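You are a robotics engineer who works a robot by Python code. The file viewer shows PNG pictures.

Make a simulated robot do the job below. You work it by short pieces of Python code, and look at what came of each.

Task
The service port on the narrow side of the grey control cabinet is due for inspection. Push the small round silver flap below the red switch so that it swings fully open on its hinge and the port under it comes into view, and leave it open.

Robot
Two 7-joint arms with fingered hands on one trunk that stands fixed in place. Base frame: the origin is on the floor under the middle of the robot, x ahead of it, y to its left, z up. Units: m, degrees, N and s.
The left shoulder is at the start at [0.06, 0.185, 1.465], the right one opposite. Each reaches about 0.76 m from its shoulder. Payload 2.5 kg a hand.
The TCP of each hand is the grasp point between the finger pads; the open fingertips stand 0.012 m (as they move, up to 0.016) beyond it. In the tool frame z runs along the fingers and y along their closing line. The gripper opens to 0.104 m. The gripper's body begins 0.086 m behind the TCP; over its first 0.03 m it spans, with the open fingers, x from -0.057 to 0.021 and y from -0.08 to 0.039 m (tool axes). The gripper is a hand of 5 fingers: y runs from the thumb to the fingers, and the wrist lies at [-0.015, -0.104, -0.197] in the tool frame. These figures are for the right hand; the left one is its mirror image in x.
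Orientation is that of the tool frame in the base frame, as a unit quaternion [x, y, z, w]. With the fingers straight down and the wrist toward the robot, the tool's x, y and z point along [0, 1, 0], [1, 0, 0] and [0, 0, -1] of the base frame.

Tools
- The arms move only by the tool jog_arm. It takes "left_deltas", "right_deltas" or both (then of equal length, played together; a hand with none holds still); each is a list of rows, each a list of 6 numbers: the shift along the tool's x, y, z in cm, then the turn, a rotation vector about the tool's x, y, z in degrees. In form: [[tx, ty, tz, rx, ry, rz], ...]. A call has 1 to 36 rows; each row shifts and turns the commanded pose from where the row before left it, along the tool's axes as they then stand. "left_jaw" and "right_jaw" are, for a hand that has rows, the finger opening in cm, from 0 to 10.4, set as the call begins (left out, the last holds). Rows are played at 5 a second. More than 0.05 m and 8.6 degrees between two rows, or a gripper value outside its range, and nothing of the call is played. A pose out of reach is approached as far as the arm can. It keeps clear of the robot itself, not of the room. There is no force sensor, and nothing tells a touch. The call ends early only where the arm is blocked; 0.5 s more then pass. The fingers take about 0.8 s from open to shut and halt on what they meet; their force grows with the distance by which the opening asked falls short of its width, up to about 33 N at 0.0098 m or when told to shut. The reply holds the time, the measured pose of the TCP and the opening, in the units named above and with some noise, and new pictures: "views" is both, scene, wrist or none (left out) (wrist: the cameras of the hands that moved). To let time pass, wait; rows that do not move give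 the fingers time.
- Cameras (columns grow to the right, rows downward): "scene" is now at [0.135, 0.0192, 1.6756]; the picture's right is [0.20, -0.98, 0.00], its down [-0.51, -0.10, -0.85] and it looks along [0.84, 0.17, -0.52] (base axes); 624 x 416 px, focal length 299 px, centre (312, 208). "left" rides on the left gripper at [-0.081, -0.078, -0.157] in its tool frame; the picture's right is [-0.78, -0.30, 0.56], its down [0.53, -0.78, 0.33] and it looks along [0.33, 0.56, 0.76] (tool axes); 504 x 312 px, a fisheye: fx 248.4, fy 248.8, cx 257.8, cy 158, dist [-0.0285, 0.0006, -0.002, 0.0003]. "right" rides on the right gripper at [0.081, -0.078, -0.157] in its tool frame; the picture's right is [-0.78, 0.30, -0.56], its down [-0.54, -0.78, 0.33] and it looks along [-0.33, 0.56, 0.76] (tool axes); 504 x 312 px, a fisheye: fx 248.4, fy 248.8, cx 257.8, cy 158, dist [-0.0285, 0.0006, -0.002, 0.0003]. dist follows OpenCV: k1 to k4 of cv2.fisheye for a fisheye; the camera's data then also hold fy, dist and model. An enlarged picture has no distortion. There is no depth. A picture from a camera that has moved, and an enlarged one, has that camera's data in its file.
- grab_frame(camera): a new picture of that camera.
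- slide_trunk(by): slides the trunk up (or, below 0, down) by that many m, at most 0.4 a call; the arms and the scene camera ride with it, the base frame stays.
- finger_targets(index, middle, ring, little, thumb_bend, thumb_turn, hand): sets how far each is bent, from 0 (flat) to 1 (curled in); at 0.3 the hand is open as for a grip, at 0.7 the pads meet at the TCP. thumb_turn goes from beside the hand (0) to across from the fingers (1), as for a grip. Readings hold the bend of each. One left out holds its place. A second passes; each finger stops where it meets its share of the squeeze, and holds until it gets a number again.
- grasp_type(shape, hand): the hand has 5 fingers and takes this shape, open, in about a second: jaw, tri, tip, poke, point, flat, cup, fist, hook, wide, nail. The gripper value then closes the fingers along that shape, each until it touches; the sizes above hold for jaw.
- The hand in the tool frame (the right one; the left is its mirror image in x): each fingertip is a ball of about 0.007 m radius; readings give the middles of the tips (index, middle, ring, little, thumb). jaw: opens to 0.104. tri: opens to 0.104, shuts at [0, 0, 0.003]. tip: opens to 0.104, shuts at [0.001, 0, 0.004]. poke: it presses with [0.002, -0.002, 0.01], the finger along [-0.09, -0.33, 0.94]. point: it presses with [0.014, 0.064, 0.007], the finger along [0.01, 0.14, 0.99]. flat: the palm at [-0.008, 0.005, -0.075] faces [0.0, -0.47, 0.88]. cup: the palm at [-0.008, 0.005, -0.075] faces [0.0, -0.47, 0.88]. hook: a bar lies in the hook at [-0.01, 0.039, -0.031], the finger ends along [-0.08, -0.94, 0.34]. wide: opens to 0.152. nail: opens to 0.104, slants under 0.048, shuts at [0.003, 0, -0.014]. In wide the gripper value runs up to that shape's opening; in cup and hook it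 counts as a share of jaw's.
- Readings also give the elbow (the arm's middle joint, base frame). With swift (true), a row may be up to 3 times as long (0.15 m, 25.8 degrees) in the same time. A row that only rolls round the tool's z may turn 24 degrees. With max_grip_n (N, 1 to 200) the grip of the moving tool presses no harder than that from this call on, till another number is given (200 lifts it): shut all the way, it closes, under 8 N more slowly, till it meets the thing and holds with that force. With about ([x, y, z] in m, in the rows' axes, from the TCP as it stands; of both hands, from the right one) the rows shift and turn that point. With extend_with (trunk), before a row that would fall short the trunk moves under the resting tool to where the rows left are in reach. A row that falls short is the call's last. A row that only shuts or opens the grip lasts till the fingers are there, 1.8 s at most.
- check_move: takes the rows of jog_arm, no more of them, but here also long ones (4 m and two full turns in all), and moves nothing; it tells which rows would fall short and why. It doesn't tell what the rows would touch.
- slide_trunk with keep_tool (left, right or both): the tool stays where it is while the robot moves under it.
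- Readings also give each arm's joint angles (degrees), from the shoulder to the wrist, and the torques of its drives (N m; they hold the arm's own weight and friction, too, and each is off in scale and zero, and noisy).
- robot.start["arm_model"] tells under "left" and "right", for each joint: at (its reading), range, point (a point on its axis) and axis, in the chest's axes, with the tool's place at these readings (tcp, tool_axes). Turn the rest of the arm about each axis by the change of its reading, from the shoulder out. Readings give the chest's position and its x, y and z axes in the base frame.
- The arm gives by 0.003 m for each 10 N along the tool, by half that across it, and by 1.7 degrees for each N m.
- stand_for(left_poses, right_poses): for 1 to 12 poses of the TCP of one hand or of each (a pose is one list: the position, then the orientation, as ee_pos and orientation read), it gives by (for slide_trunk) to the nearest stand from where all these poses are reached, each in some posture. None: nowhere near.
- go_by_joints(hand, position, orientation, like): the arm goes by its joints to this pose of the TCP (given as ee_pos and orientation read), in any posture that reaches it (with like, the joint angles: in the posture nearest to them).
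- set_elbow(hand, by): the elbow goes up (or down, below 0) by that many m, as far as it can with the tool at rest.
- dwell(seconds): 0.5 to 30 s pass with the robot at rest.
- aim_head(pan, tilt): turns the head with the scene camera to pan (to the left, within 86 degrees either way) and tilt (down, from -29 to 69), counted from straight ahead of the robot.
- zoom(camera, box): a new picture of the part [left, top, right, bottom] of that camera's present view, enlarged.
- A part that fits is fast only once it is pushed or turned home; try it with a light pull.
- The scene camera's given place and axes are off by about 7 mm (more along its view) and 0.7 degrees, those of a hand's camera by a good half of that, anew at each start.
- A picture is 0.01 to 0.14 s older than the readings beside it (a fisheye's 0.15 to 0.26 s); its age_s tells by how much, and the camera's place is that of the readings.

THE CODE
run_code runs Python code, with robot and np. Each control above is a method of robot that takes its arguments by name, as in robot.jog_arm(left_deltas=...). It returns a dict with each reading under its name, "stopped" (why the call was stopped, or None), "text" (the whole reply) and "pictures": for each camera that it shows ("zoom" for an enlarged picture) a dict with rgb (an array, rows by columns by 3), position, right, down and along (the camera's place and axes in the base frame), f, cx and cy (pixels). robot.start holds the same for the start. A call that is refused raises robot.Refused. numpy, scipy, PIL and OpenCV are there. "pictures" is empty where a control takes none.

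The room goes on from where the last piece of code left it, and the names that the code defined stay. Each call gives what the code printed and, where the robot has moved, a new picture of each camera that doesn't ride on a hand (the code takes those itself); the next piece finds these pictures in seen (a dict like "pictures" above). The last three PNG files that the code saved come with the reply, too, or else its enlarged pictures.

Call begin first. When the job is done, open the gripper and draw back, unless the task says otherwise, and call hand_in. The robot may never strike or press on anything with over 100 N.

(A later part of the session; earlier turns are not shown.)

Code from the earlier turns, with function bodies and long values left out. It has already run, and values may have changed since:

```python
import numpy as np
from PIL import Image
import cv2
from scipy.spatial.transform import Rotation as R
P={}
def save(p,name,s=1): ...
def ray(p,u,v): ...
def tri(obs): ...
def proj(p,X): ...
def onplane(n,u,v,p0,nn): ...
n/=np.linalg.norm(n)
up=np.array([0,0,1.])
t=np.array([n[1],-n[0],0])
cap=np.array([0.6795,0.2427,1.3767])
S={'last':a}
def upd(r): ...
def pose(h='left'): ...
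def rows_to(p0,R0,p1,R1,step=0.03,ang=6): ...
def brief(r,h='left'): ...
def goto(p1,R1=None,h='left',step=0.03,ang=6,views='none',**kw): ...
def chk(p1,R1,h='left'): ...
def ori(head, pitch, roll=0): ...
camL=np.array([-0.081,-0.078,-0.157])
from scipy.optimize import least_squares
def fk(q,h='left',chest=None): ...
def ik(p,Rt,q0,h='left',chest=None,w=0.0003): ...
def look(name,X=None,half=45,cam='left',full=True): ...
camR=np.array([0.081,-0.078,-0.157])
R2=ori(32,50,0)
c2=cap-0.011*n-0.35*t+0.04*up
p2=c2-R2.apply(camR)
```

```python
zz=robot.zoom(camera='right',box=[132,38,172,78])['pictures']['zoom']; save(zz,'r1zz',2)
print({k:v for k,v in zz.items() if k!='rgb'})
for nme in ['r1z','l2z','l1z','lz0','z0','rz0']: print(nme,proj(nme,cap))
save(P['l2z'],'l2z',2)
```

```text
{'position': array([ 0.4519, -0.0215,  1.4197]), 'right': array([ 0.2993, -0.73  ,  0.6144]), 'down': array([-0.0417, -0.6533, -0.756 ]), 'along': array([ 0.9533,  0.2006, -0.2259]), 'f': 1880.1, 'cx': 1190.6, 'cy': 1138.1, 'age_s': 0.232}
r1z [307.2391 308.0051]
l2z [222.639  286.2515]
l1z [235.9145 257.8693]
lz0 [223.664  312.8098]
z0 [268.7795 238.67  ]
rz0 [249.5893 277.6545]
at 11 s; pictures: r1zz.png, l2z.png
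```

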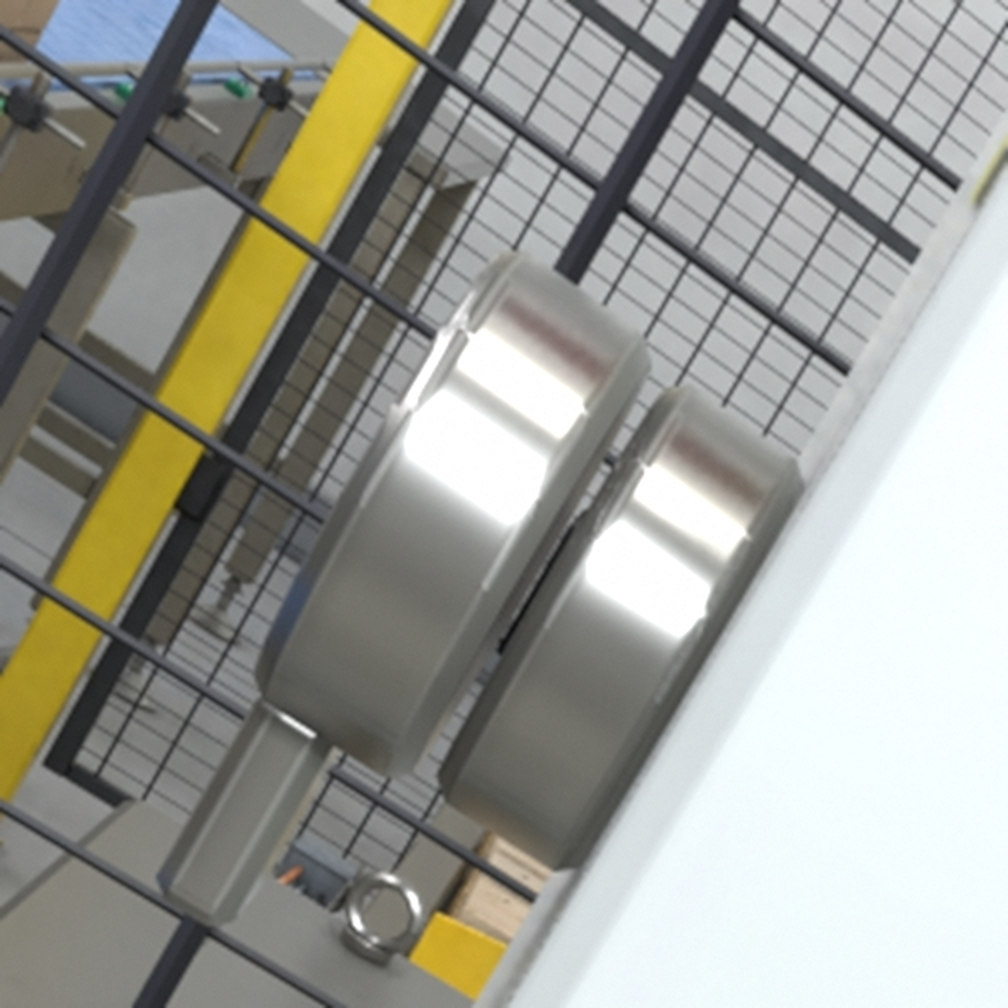

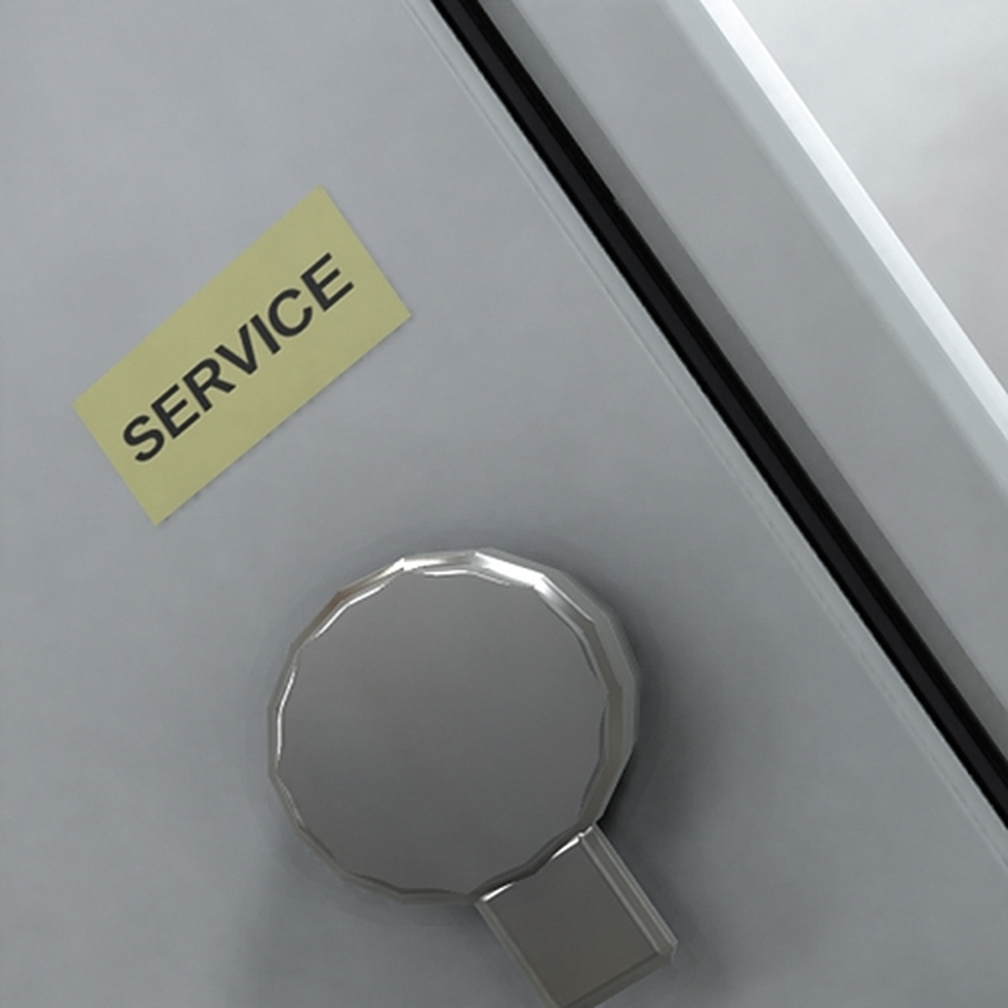

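```python
OBS=dict(cap=[('z0',263,229),('lz0',226,320),('rz0',256,283),('l1z',243,307),('l2z',221.5,366.5),('r1zz',376/2,472/2)],
 TL=[('z0',289,23),('lz0',107,134),('rz0',309,159),('l1z',97,147),('l2z',37,201.5)],
 TR=[('z0',343,59),('lz0',197,107),('rz0',327,209),('l1z',195,79),('l2z',161,92.5)],
 BR=[('z0',346,115),('lz0',229,156),('rz0',325,247),('l1z',231,131),('l2z',205.5,157.5)],
 BL=[('z0',293,77),('lz0',139,181),('rz0',307,195),('l1z',132,197),('l2z',78.5,263)],
 tabR=[('z0',288,331),('lz0',287,382),('l1z',332,394),('l2z',335,478),('r1zz',168/2,888/2)],
 tabL=[('z0',267,313),('lz0',260,385),('l1z',294,414)])
for k,o in OBS.items():
    print(k,*tri(o)); print('   left only',*tri([x for x in o if x[0][0]=='l']))
def camid(nm): return 0 if nm[0]=='l' else 1 if nm[0]=='r' else 2
def corr(p,c):
    p=dict(P[p]) if isinstance(p,str) else dict(p)
    M=np.array([p['right'],p['down'],p['along']]).T
    M2=M@R.from_rotvec(c[3:]).as_matrix()
    p['position']=np.array(p['position'])+M@c[:3]; p['right'],p['down'],p['along']=M2.T
    return p
def ba(OBS,fixed=[]):
    keys=list(OBS); X0=np.concatenate([tri(OBS[k])[0] for k in keys])
    def f(x):
        C=x[:18].reshape(3,6); X=x[18:].reshape(-1,3); res=[]
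        for k,Xi in zip(keys,X):
            for nm,u,v in OBS[k]:
                p=corr(nm,C[camid(nm)]); res+=list((proj(p,Xi)-[u,v])/p['f']/0.002)
        for nm,u,v,Xi in fixed:
            p=corr(nm,C[camid(nm)]); res+=list((proj(p,Xi)-[u,v])/p['f']/0.003)
        sg=np.array([[.0025]*3+[.005]*3]*2+[[.004,.004,.007]+[.008]*3])
        return np.r_[res,(C/sg).ravel()]
    s=least_squares(f,np.r_[np.zeros(18),X0],x_scale=0.001)
    print('cost',s.cost,'\n',s.x[:18].reshape(3,6))
    return s.x[:18].reshape(3,6),dict(zip(keys,s.x[18:].reshape(-1,3)))
C,X=ba(OBS)
for k in X: print(k,X[k])
```

```text
cap [0.6925 0.2465 1.3643] [np.float64(9.0), np.float64(2.5), np.float64(1.9), np.float64(3.6), np.float64(2.6), np.float64(1.2)]
   left only [0.696  0.2438 1.3613] [np.float64(0.8), np.float64(1.2), np.float64(0.5)]
TL [0.7238 0.2428 1.4294] [np.float64(7.8), np.float64(2.3), np.float64(2.2), np.float64(3.6), np.float64(2.4)]
   left only [0.7277 0.2404 1.4272] [np.float64(0.5), np.float64(1.4), np.float64(1.0)]
TR [0.6967 0.2151 1.4303] [np.float64(6.7), np.float64(2.6), np.float64(3.4), np.float64(4.9), np.float64(3.1)]
   left only [0.6989 0.2121 1.4273] [np.float64(0.8), np.float64(1.6), np.float64(0.8)]
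BR [0.6965 0.215  1.4102] [np.float64(7.1), np.float64(2.6), np.float64(2.0), np.float64(4.5), np.float64(2.8)]
   left only [0.699  0.2121 1.4073] [np.float64(0.6), np.float64(1.5), np.float64(0.9)]
BL [0.7239 0.243  1.4093] [np.float64(8.0), np.float64(2.0), np.float64(2.1), np.float64(3.7), np.float64(2.3)]
   left only [0.7274 0.2408 1.4069] [np.float64(0.7), np.float64(1.6), np.float64(0.9)]
tabR [0.69   0.2406 1.3269] [np.float64(7.5), np.float64(1.3), np.float64(4.2), np.float64(2.7), np.float64(0.3)]
   left only [0.6917 0.2386 1.3237] [np.float64(1.4), np.float64(1.6), np.float64(0.2)]
tabL [0.6965 0.2509 1.3296] [np.float64(7.3), np.float64(2.6), np.float64(5.8)]
   left only [0.7029 0.248  1.3224] [np.float64(1.2), np.float64(1.2)]
cost 39.89372837997256 
 [[-0.0033  0.0002  0.0022 -0.0031 -0.0101  0.0051]
 [ 0.0006  0.0021 -0.0008  0.0056 -0.0028  0.0079]
 [-0.0001  0.0017 -0.     -0.006   0.0006 -0.0003]]
cap [0.6962 0.2511 1.3636]
TL [0.7284 0.2471 1.4287]
TR [0.7006 0.2198 1.4297]
BR [0.7007 0.2195 1.4094]
BL [0.7286 0.2473 1.4085]
tabR [0.6933 0.2458 1.3263]
tabL [0.7024 0.2558 1.3262]
at 11 s; pictures: none, as the robot has not moved
```

```python
cap=np.array([0.696,0.249,1.363])
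n=np.array([-0.71,0.704,0]); n/=np.linalg.norm(n); t=np.array([n[1],-n[0],0])
W=np.array([n,t,up])
def w(X): return W@(np.array(X)-cap)*1000   # mm: out, back, up
def uw(a,b,c): return cap+W.T@np.array([a,b,c])/1000
for k in X: print(k,w(X[k]).round(1))
def cp(nm): return corr(nm,C[camid(nm)])
for nm,uv in [('capL',(134,367)),('capR',(311,360)),('capT',(225,280)),('capB',(220,452)),('tabrootL',(238,450)),('tabrootR',(297,412))]:
    print(nm,w(onplane(cp('l2z'),*uv,cap,n)).round(1))
for nm,uv in [('faceTop',(505,255)),('backTop',(650,345)),('faceBot',(258,685)),('backBot',(405,778)),('baseTop',(675,385)),('wallTop',(803,475)),('baseBot',(440,785)),('tabtipOut',(160,885)),('tabtipIn',(228,925))]:
    print(nm,w(onplane(cp('r1zz'),uv[0]/2,uv[1]/2,cap,t)).round(1))
ftool=np.array([0.09,-0.33,0.94]); ftool/=np.linalg.norm(ftool)
tipT=np.array(S['last']['left_fingertips'][0]); print(tipT)
def fori(fdir,thumbdir):
    return R.align_vectors([fdir,thumbdir],[ftool,[-1,0,0]],weights=[1e4,1])[0]
qn=np.array(S['last']['left_joint angles'])
for rl in [0,-25,25,45]:
    Rp=fori(-n,R.from_rotvec(-n*np.radians(rl)).apply(up))
    for d in [90,0]:
        pp=uw(d,-15,-30)-Rp.apply(tipT)
        q,e,ea,pts=ik(pp,Rp,qn)
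        print(rl,d,pp,q.round(),round(e,4),'elb',pts[3],'wr',w(pts[5]).round(),'cam',w(pp+Rp.apply(camL)).round())
    chk(uw(90,-15,-30)-Rp.apply(tipT),Rp)
```

```text
cap [1.3 1.7 0.6]
TL [-24.3  21.5  65.7]
TR [-23.8 -17.5  66.7]
BR [-24.1 -17.6  46.4]
BL [-24.4  21.8  45.5]
tabR [ -0.3  -4.2 -36.7]
tabL [  0.3   9.4 -36.8]
capL [ 0.  19.5 13.3]
capR [ -0.  -14.8 -10. ]
capT [-0.  -9.5 17.1]
capB [ -0.   14.1 -16.4]
tabrootL [ -0.   10.3 -18.4]
tabrootR [  0.   -5.8 -18.4]
faceTop [ 0.9 -0.  20.9]
backTop [-10.4  -0.   21.8]
faceBot [  1.2   0.  -18.9]
backBot [-10.7  -0.  -18.9]
baseTop [-13.2  -0.   20.4]
wallTop [-24.   -0.   20.5]
baseBot [-13.   -0.  -17.8]
tabtipOut [  0.3  -0.  -37.5]
tabtipIn [ -5.1  -0.  -37.5]
[-0.0024  0.0009  0.0027]
0 90 [0.6189 0.3019 1.3304] [ 16.  25.  -2.  94. 161.  22. -44.] 0.0 elb [0.1455 0.298  1.2344] wr [ 241. -181.  -61.] cam [ 221. -142.   37.]
0 0 [0.6828 0.2385 1.3304] [ 30.   4.   4.  78. 157.  17. -63.] 0.0 elb [0.2089 0.2051 1.2398] wr [ 152. -181.  -61.] cam [ 131. -142.   37.]
every row is in reach
left fingertips at the last pose, as now bent (base frame): [[0.619, 0.304, 1.333], [0.573, 0.32, 1.318], [0.565, 0.319, 1.301], [0.559, 0.32, 1.289], [0.578, 0.319, 1.334]]
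-25 90 [0.6182 0.3012 1.3314] [ 111.   58. -144.   98.  161.   41.   62.] 0.0022 elb [0.2066 0.4075 1.5039] wr [ 258. -166.  -11.] cam [ 221. -102.   85.]
-25 0 [0.6821 0.2379 1.3314] [ 43. -20.  30.  85. 161.  46. -91.] 0.0014 elb [0.2485 0.1013 1.2896] wr [ 135. -189.   19.] cam [ 131. -102.   85.]
every row is in reach
left fingertips at the last pose, as now bent (base frame): [[0.619, 0.303, 1.333], [0.569, 0.316, 1.328], [0.557, 0.311, 1.316], [0.548, 0.308, 1.306], [0.579, 0.321, 1.342]]
25 90 [0.6198 0.3028 1.3299] [ 20.   9.  16.  75. 153. -19. -69.] 0.0 elb [0.1701 0.2302 1.2217] wr [ 242. -152. -128.] cam [ 221. -159.  -23.]
25 0 [0.6837 0.2394 1.3299] [ 35.  -1.  19.  57. 152. -24. -83.] 0.0 elb [0.2295 0.1837 1.254 ] wr [ 152. -152. -128.] cam [ 131. -159.  -23.]
every row is in reach
left fingertips at the last pose, as now bent (base frame): [[0.619, 0.304, 1.333], [0.579, 0.326, 1.311], [0.576, 0.331, 1.293], [0.574, 0.335, 1.28], [0.578, 0.32, 1.327]]
45 90 [0.6205 0.3036 1.3299] [ 31.  12.  19.  49. 158. -51. -87.] 0.0 elb [0.2106 0.2458 1.2486] wr [ 242. -110. -169.] cam [ 221. -152.  -73.]
45 0 [0.6844 0.2402 1.3299] [  55.    9.   18.   10.  159.  -64. -104.] 0.0006 elb [0.2871 0.2307 1.326 ] wr [ 153. -112. -167.] cam [ 131. -152.  -73.]
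every row is in reach
left fingertips at the last pose, as now bent (base frame): [[0.619, 0.304, 1.333], [0.585, 0.332, 1.308], [0.587, 0.341, 1.292], [0.587, 0.348, 1.28], [0.581, 0.322, 1.321]]
at 11 s; pictures: scene
```

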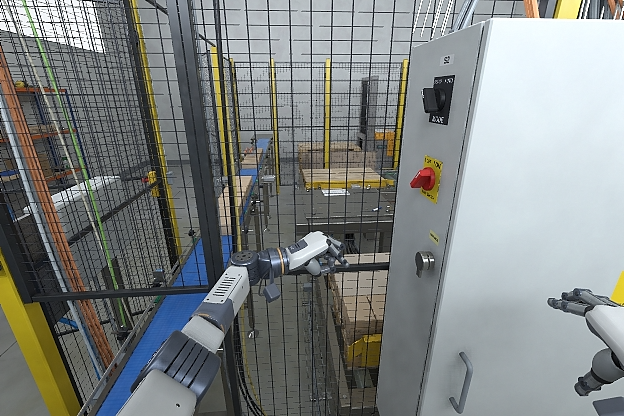

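```python
Rp=fori(-n,up)
def tip():
    p,Rr=pose(); return p+Rr.apply(S['last']['left_fingertips'][0])
def totip(a,b,c,Rr=None,**kw):
    Rr=Rp if Rr is None else Rr
    r=goto(uw(a,b,c)-Rr.apply(tipT),Rr,**kw); print('  tip w',w(tip()).round(1),'tipT',r['left_fingertips'][0],'bend',r['left_bend'][0]); return r
totip(90,-15,-30); totip(50,-20,-30)
upd(robot.dwell(seconds=0.5))
def zoomat(cam,name,Xc,half,s=1):
    g=robot.grab_frame(camera=cam)['pictures'][cam]; P[name+'full']=g
    u,v=proj(corr(g,C[camid(cam)]),Xc); H,Wd=g['rgb'].shape[:2]
    hx=half*1.5 if cam=='scene' else half
    u=np.clip(u,hx,Wd-hx); v=np.clip(v,half,H-half)
    zz=robot.zoom(camera=cam,box=[int(u-hx),int(v-half),int(u+hx),int(v+half)])['pictures']['zoom']
    P[name]=zz; return zz
def views(tag,Xc=None,hl=60,hr=35,hs=30,mark=True):
    Xc=uw(0,0,-10) if Xc is None else Xc
    ims=[]
    for cam,hf in [('left',hl),('right',hr),('scene',hs)]:
        nm=cam[0]+tag; zz=zoomat(cam,nm,Xc,hf); im=zz['rgb'].copy(); pc=cp(nm)
        if mark:
            T=tip(); u,v=proj(pc,T); rad=0.007*zz['f']/((T-pc['position'])@pc['along'])
            cv2.circle(im,(int(u),int(v)),int(rad),(0,255,0),1)
        if im.shape[0]<504: im=np.vstack([im,np.zeros((504-im.shape[0],im.shape[1],3),np.uint8)])
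        ims.append(im)
    Image.fromarray(np.hstack(ims)).save('v'+tag+'.png')
views('3',uw(25,-10,-15),70,50,35)
save(P['l3full'],'l3full',2)
```

```text
t 14.4 stopped None pos [0.6159, 0.3016, 1.331] q [0.135, 0.663, -0.173, 0.715] 
  joints [15.9, 33.4, -9.8, 95.5, 151.6, 26.2, -24.6] elbow [0.142, 0.3317, 1.2514] 
  tq [7.45, 4.42, 2.87, 4.17, -0.4, -0.56, -0.1] chest [-0.0002, -0.0014, 1.4656]
  tip w [ 91.9 -17.3 -29.4] tipT [-0.0024, 0.0009, 0.0027] bend 0.71
t 15.3 stopped None pos [0.6434, 0.2724, 1.3282] q [0.138, 0.661, -0.17, 0.717] 
  joints [22.1, 26.6, -12.9, 89.4, 146.1, 26.2, -25.3] elbow [0.1725, 0.3009, 1.2498] 
  tq [8.12, 2.57, 2.68, 4.68, -0.52, -0.49, -0.04] chest [-0.0003, -0.0011, 1.4656]
  tip w [ 51.8 -18.7 -32.2] tipT [-0.0024, 0.0009, 0.0027] bend 0.71
at 16 s; pictures: scene, v3.png, l3full.png
```

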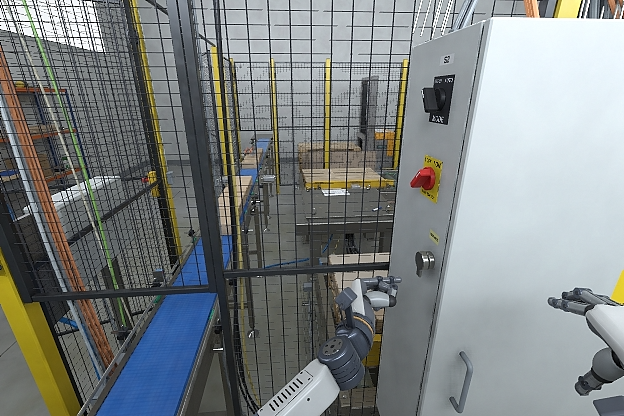

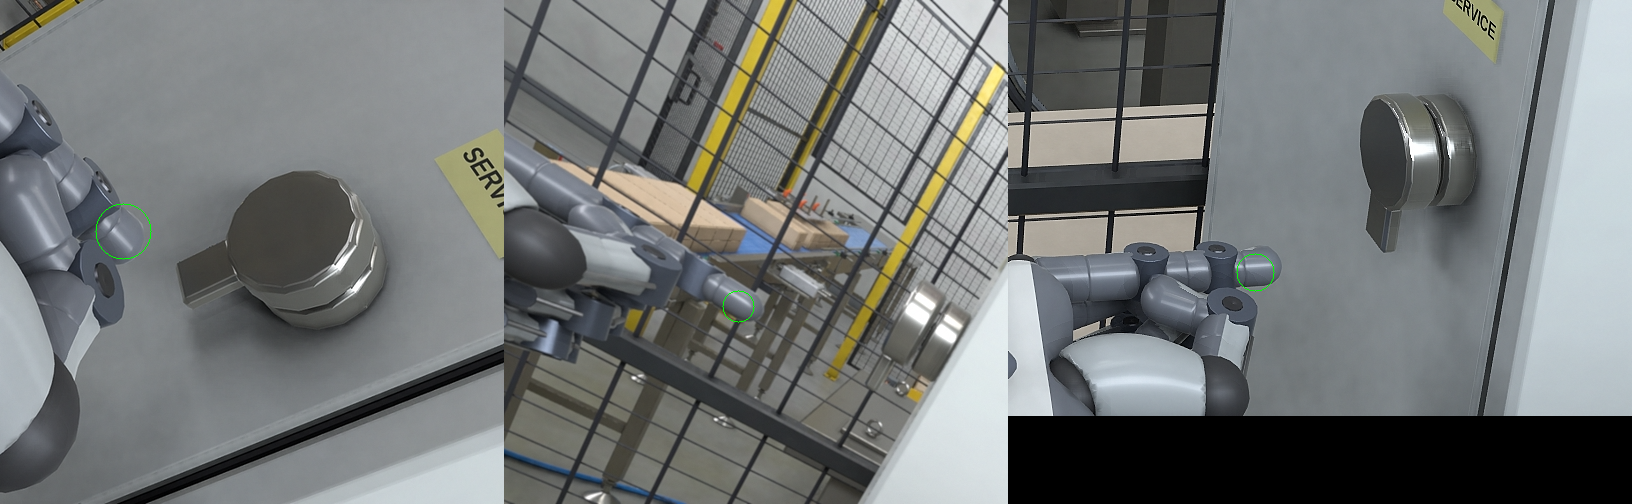

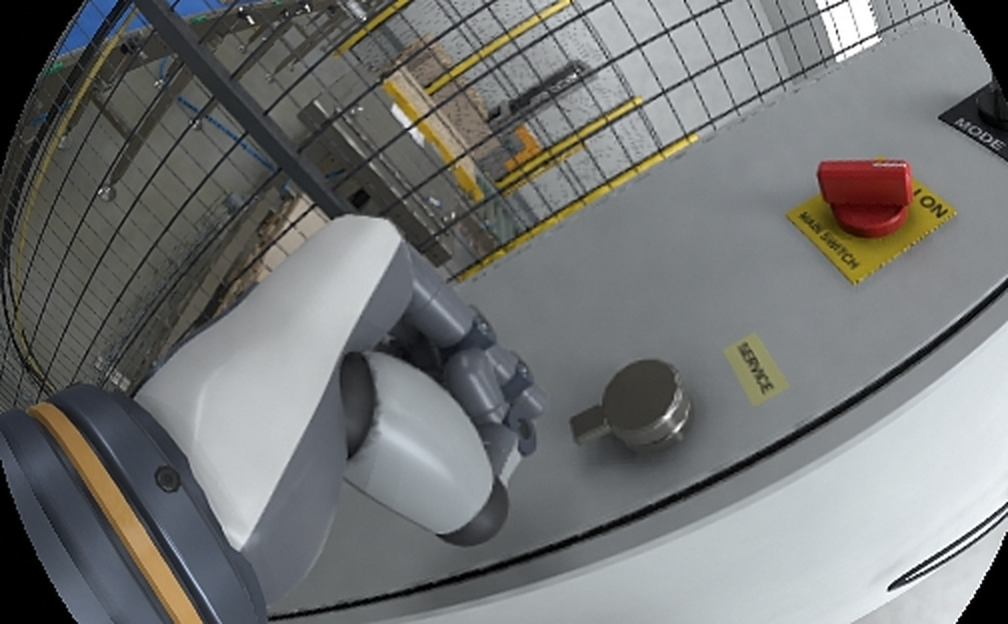

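```python
def step(a,b,c,k=None,**kw):
    p,Rr=pose(); d=Rr.inv().apply(W.T@np.array([a,b,c],float))/10
    k=k or int(max(1,np.ceil(np.linalg.norm([a,b,c])/3)))
    r=upd(robot.jog_arm(left_deltas=[list(map(float,d/k))+[0,0,0]]*k,**kw))
    print('tip w',w(tip()).round(1),'stopped',r['stopped'],'tipT',r['left_fingertips'][0],'tq',r['left_joint torques']); return r
totip(15,-22,-32,step=0.01)
c=w(tip()); step(*(np.array([-2,-21,-32])-c))
upd(robot.dwell(seconds=0.5))
views('4',hl=55,hr=28,hs=24)
```

```text
t 16.9 stopped None pos [0.6673, 0.2443, 1.3307] q [0.142, 0.662, -0.172, 0.716] 
  joints [27.6, 21.4, -15.3, 83.4, 142.6, 26.1, -25.5] elbow [0.1939, 0.2792, 1.2506] 
  tq [9.23, 1.87, 2.45, 4.61, -0.45, -0.65, -0.04] chest [-0.0002, -0.0013, 1.4656]
  tip w [ 15.  -21.8 -29.7] tipT [-0.0024, 0.0009, 0.0027] bend 0.71
tip w [ -3.3 -20.8 -30.7] stopped None tipT [-0.0024, 0.0009, 0.0027] tq [10.02, 1.39, 2.12, 4.51, -0.55, -0.52, -0.01]
at 19 s; pictures: scene, v4.png
```

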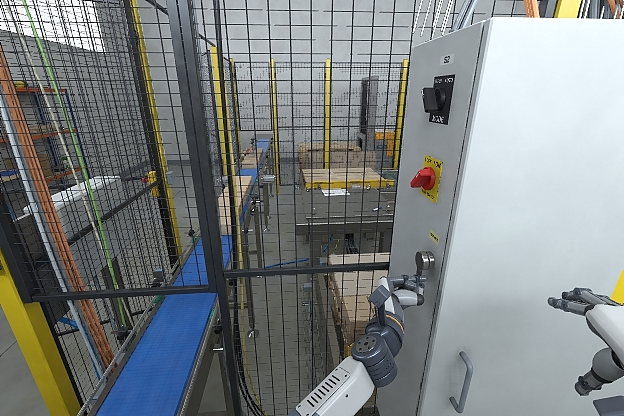

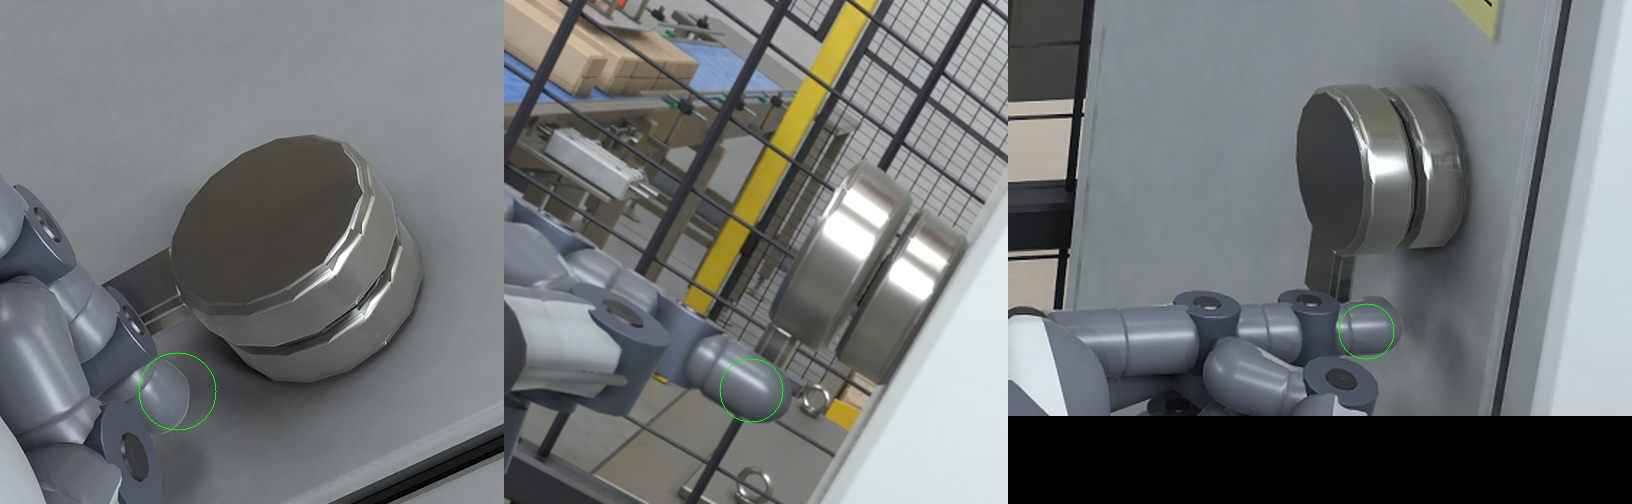

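```python
SB=[400,243,448,275]
def sz(): return robot.zoom(camera='scene',box=SB)['pictures']['zoom']
ref=sz(); seq=[ref['rgb']]
for i in range(5):
    step(0,2,0); seq.append(sz()['rgb'])
Image.fromarray(np.vstack([np.hstack(seq[:3]),np.hstack(seq[3:6])])).save('seq.png')
views('5',hl=55,hr=28,hs=24)
```

```text
tip w [ -4.1 -18.5 -30.4] stopped None tipT [-0.0024, 0.0009, 0.0027] tq [9.9, 1.87, 1.87, 4.6, -0.47, -0.63, -0.06]
tip w [ -2.5 -16.  -30.7] stopped None tipT [-0.0024, 0.0009, 0.0027] tq [9.76, 2.22, 2.04, 4.86, -0.45, -0.64, -0.05]
tip w [ -3.6 -14.8 -30.8] stopped None tipT [-0.0019, 0.0005, 0.0032] tq [9.75, 1.4, 2.05, 4.62, -0.49, -0.59, -0.07]
tip w [ -3.1 -15.3 -30.8] stopped None tipT [-0.0021, -0.0006, 0.0025] tq [10.07, 1.87, 2.39, 4.91, -0.46, -0.37, -0.03]
tip w [ -2.1 -15.6 -30.4] stopped None tipT [-0.003, -0.0019, 0.0019] tq [9.6, 2.64, 2.76, 3.86, -0.46, -0.04, -0.07]
at 22 s; pictures: scene, seq.png, v5.png
```

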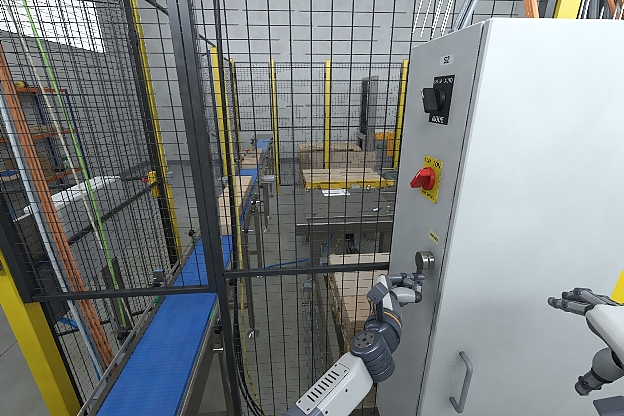

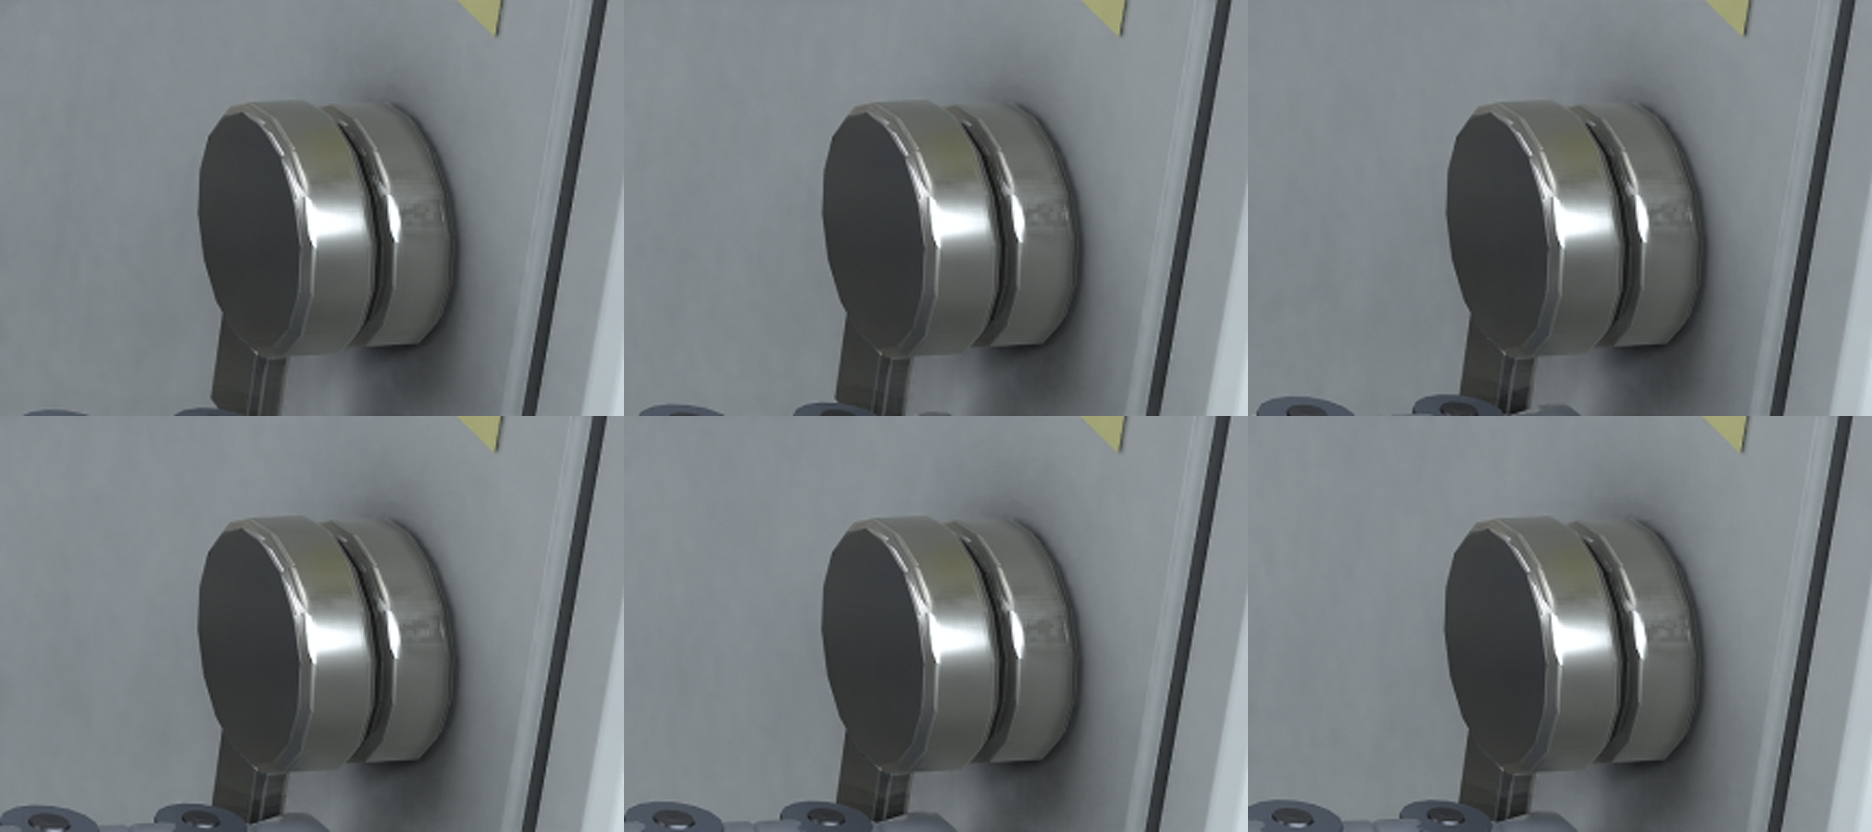

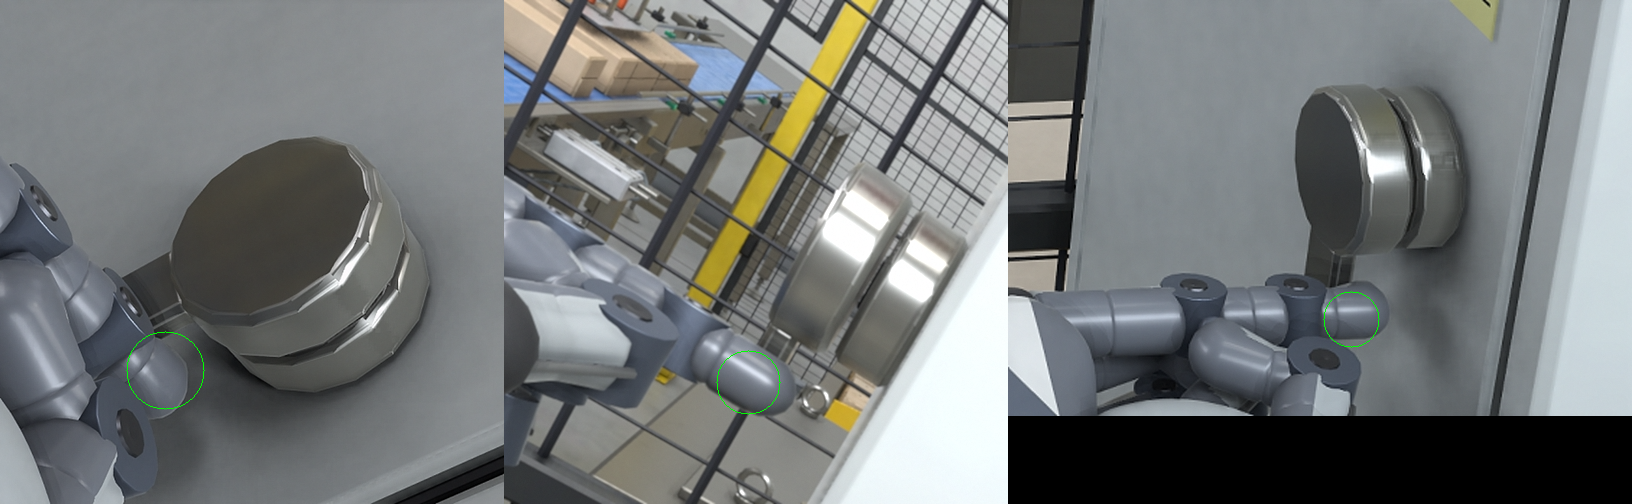

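```python
step(0,-10,0); step(20,0,0)
c=w(tip()); step(*(np.array([16,2,-31])-c))
def defl(): return (W@pose()[1].apply(np.array(S['last']['left_fingertips'][0])-tipT))*1000
seq=[sz()['rgb']]
for i in range(8):
    r=step(-1.5,0,0); seq.append(sz()['rgb']); d=defl(); print('   defl',d.round(1))
    if np.linalg.norm(d)>1.5 or w(tip())[0]<4: break
Image.fromarray(np.hstack([seq[0],seq[-1]])).save('seq.png')
views('6',hl=55,hr=28,hs=24)
```

```text
tip w [ -1.9 -19.  -32.2] stopped None tipT [-0.0026, 0.0019, 0.0035] tq [9.18, 2.1, 1.99, 5.17, -0.37, -0.47, -0.13]
tip w [ 17.  -21.1 -30.6] stopped None tipT [-0.0034, -0.0005, 0.0028] tq [8.97, 2.1, 2.62, 4.74, -0.56, -0.67, -0.02]
tip w [ 15.5   1.8 -32. ] stopped None tipT [-0.0034, -0.0005, 0.0028] tq [9.75, 2.66, 2.35, 4.77, -0.4, -0.56, -0.06]
tip w [ 13.5   2.3 -30. ] stopped None tipT [-0.0034, -0.0005, 0.0028] tq [9.82, 1.6, 2.08, 4.56, -0.45, -0.52, -0.05]
   defl [-0.5 -1.3  1. ]
at 28 s; pictures: scene, seq.png, v6.png
```

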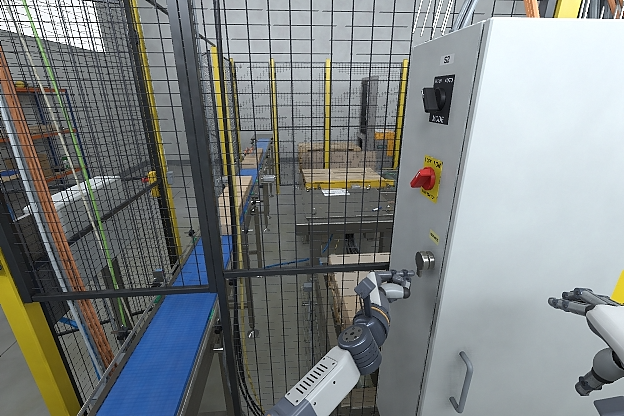

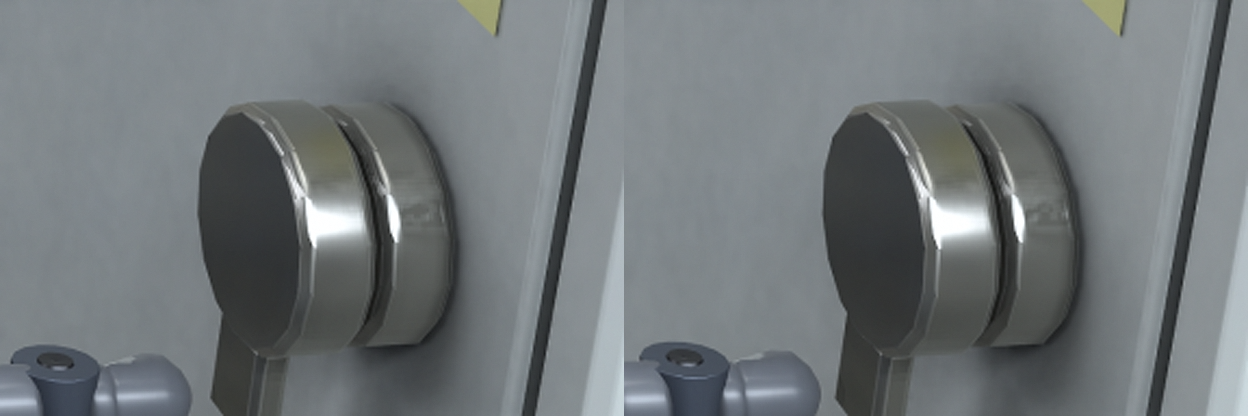

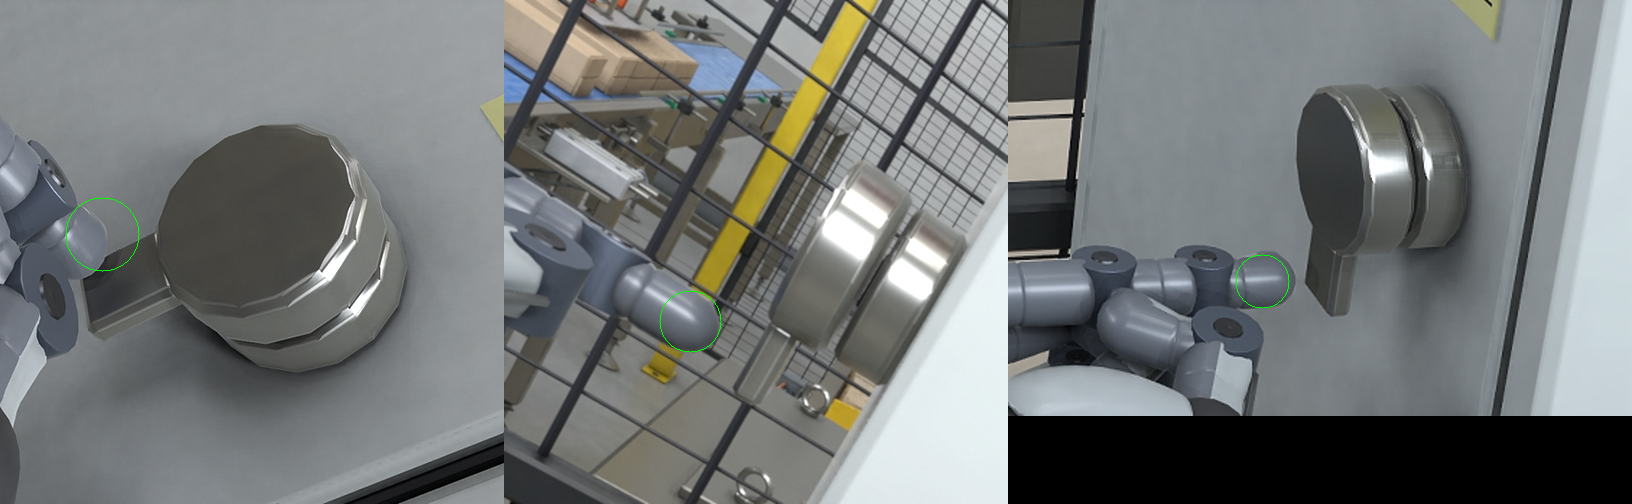

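```python
tipT=np.array(S['last']['left_fingertips'][0])
seq=[sz()['rgb']]
for i in range(6):
    r=step(-1.5,0,0); seq.append(sz()['rgb']); d=defl(); print('   defl',d.round(1))
    if np.linalg.norm(d)>2.0 or w(tip())[0]<4.5: break
Image.fromarray(np.hstack([seq[0],seq[-1]])).save('seq.png')
views('7',hl=55,hr=28,hs=24)
```

```text
tip w [ 13.3   1.8 -30.5] stopped None tipT [-0.0034, -0.0005, 0.0028] tq [10.13, 1.93, 2.17, 4.62, -0.48, -0.58, -0.04]
   defl [0. 0. 0.]
tip w [  9.6   1.5 -31. ] stopped None tipT [-0.0034, -0.0005, 0.0028] tq [10.15, 1.69, 2.21, 4.56, -0.47, -0.57, -0.07]
   defl [0. 0. 0.]
tip w [  9.    0.9 -30.7] stopped None tipT [-0.0034, -0.0005, 0.0028] tq [9.27, 1.65, 2.19, 4.95, -0.51, -0.5, -0.05]
   defl [0. 0. 0.]
tip w [  8.5  -0.2 -31. ] stopped None tipT [-0.0034, -0.0005, 0.0028] tq [10.15, 1.73, 2.15, 4.65, -0.45, -0.56, -0.06]
   defl [0. 0. 0.]
tip w [  6.2   0.6 -31.8] stopped None tipT [-0.0015, -0.0003, 0.0032] tq [9.27, 1.8, 1.62, 4.96, -0.32, -0.63, -0.11]
   defl [-0.5  0.3 -1.9]
tip w [  5.8   0.8 -32.1] stopped None tipT [-0.0015, -0.0003, 0.0032] tq [10.28, 0.37, 1.35, 4.83, -0.42, -1.05, -0.09]
   defl [-0.5  0.3 -1.9]
at 31 s; pictures: scene, seq.png, v7.png
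```

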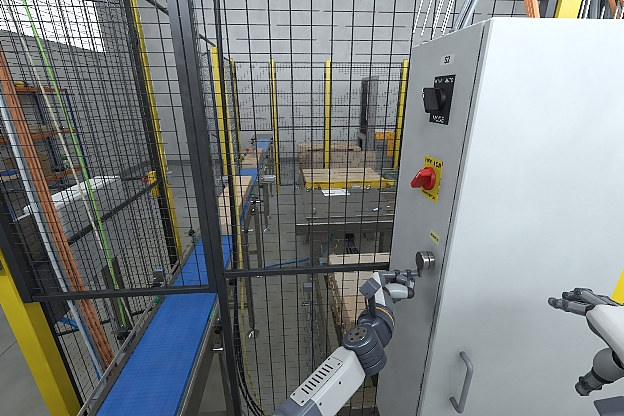

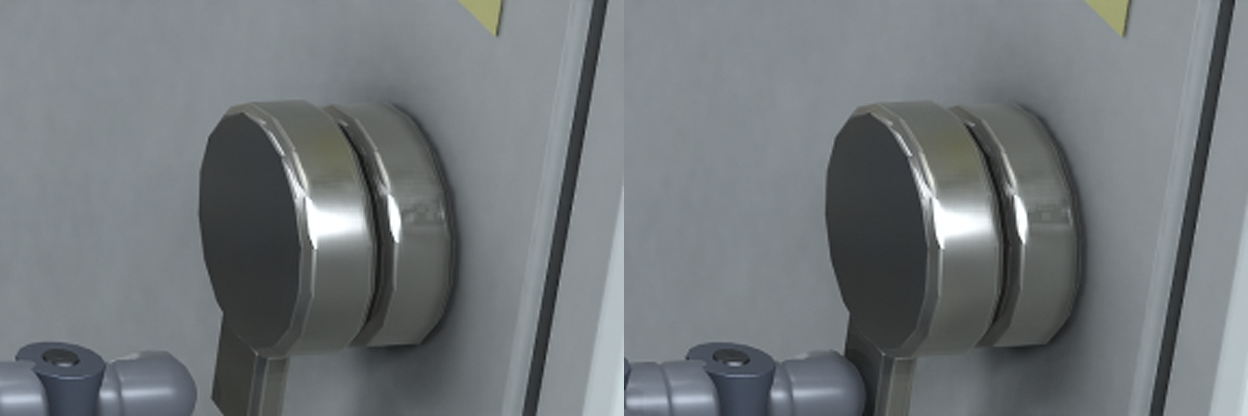

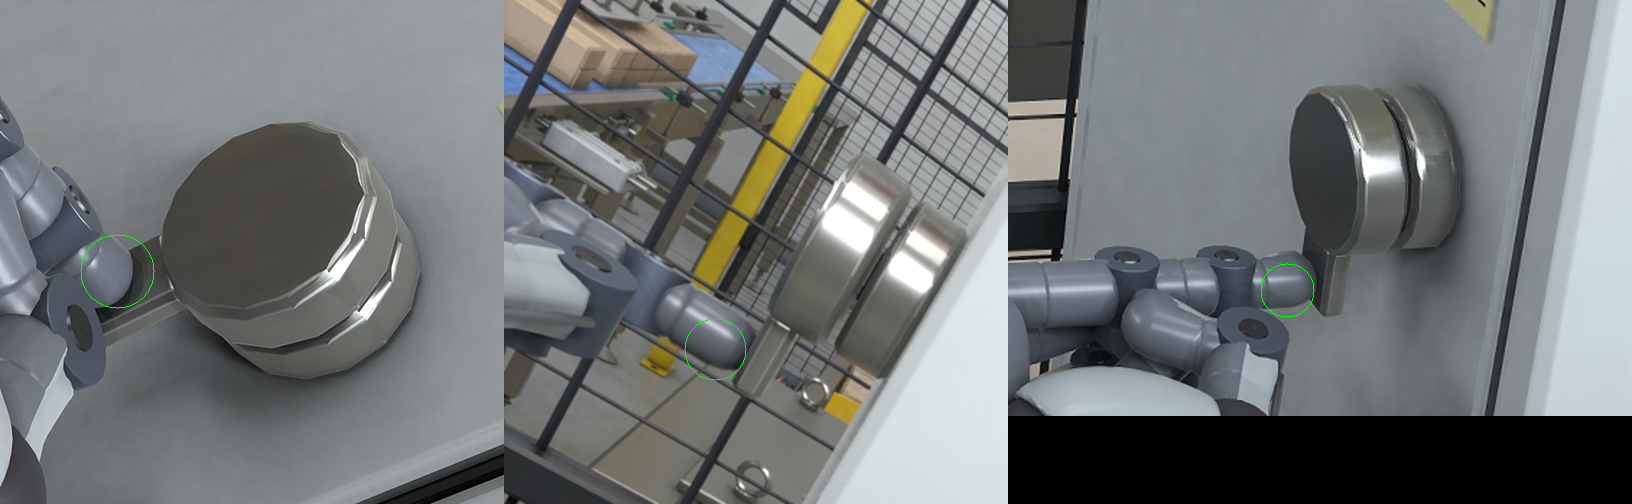

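```python
step(12,0,0)
c=w(tip()); step(*(np.array([17,25,-32])-c))
c=w(tip()); step(*(np.array([-3,25,-32])-c))
tipT0=tipT.copy(); tipT=np.array(S['last']['left_fingertips'][0])
views('8',hl=55,hr=28,hs=24)
seq=[sz()['rgb']]
for i in range(6):
    r=step(0,-2,0); seq.append(sz()['rgb']); d=defl(); print('   defl',d.round(1))
    if np.linalg.norm(d)>3.0: break
Image.fromarray(np.hstack([seq[0],seq[-1]])).save('seq.png')
views('9',hl=55,hr=28,hs=24)
```

```text
tip w [ 16.2   1.5 -32. ] stopped None tipT [-0.0015, -0.0003, 0.0032] tq [9.32, 2.57, 2.36, 4.57, -0.4, -0.64, -0.06]
tip w [ 15.9  25.2 -30.6] stopped None tipT [-0.0015, -0.0003, 0.0032] tq [10.19, 2.86, 2.02, 4.73, -0.32, -0.56, -0.06]
tip w [ -3.4  24.6 -34.5] stopped None tipT [-0.0015, -0.0003, 0.0032] tq [10.89, 2.3, 1.38, 5.05, -0.21, -0.44, -0.13]
tip w [ -0.3  23.  -32.7] stopped None tipT [-0.0015, -0.0003, 0.0032] tq [9.76, 1.32, 1.9, 4.64, -0.37, -0.63, -0.01]
   defl [0. 0. 0.]
tip w [ -2.4  21.7 -34.4] stopped None tipT [-0.0015, -0.0003, 0.0032] tq [10.08, 2.26, 1.56, 5.13, -0.33, -0.51, -0.08]
   defl [0. 0. 0.]
tip w [ -1.6  18.3 -33.4] stopped None tipT [-0.0015, -0.0003, 0.0032] tq [10.04, 2.27, 1.97, 5.31, -0.45, -0.52, -0.02]
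   defl [0. 0. 0.]
tip w [ -2.   16.5 -33.7] stopped None tipT [-0.0015, -0.0003, 0.0032] tq [10.82, 1.51, 1.51, 4.99, -0.43, -0.46, -0.11]
   defl [0. 0. 0.]
tip w [ -1.1  14.1 -33.5] stopped None tipT [-0.0015, -0.0003, 0.0032] tq [9.83, 2.25, 1.41, 5.22, -0.26, -0.53, -0.12]
   defl [0. 0. 0.]
tip w [  0.1  13.  -33.7] stopped None tipT [-0.0023, 0.0003, 0.0026] tq [9.89, 1.7, 1.47, 5.19, -0.37, -0.7, -0.1]
   defl [0.8 0.4 0.7]
at 39 s; pictures: scene, v8.png, seq.png, v9.png
```

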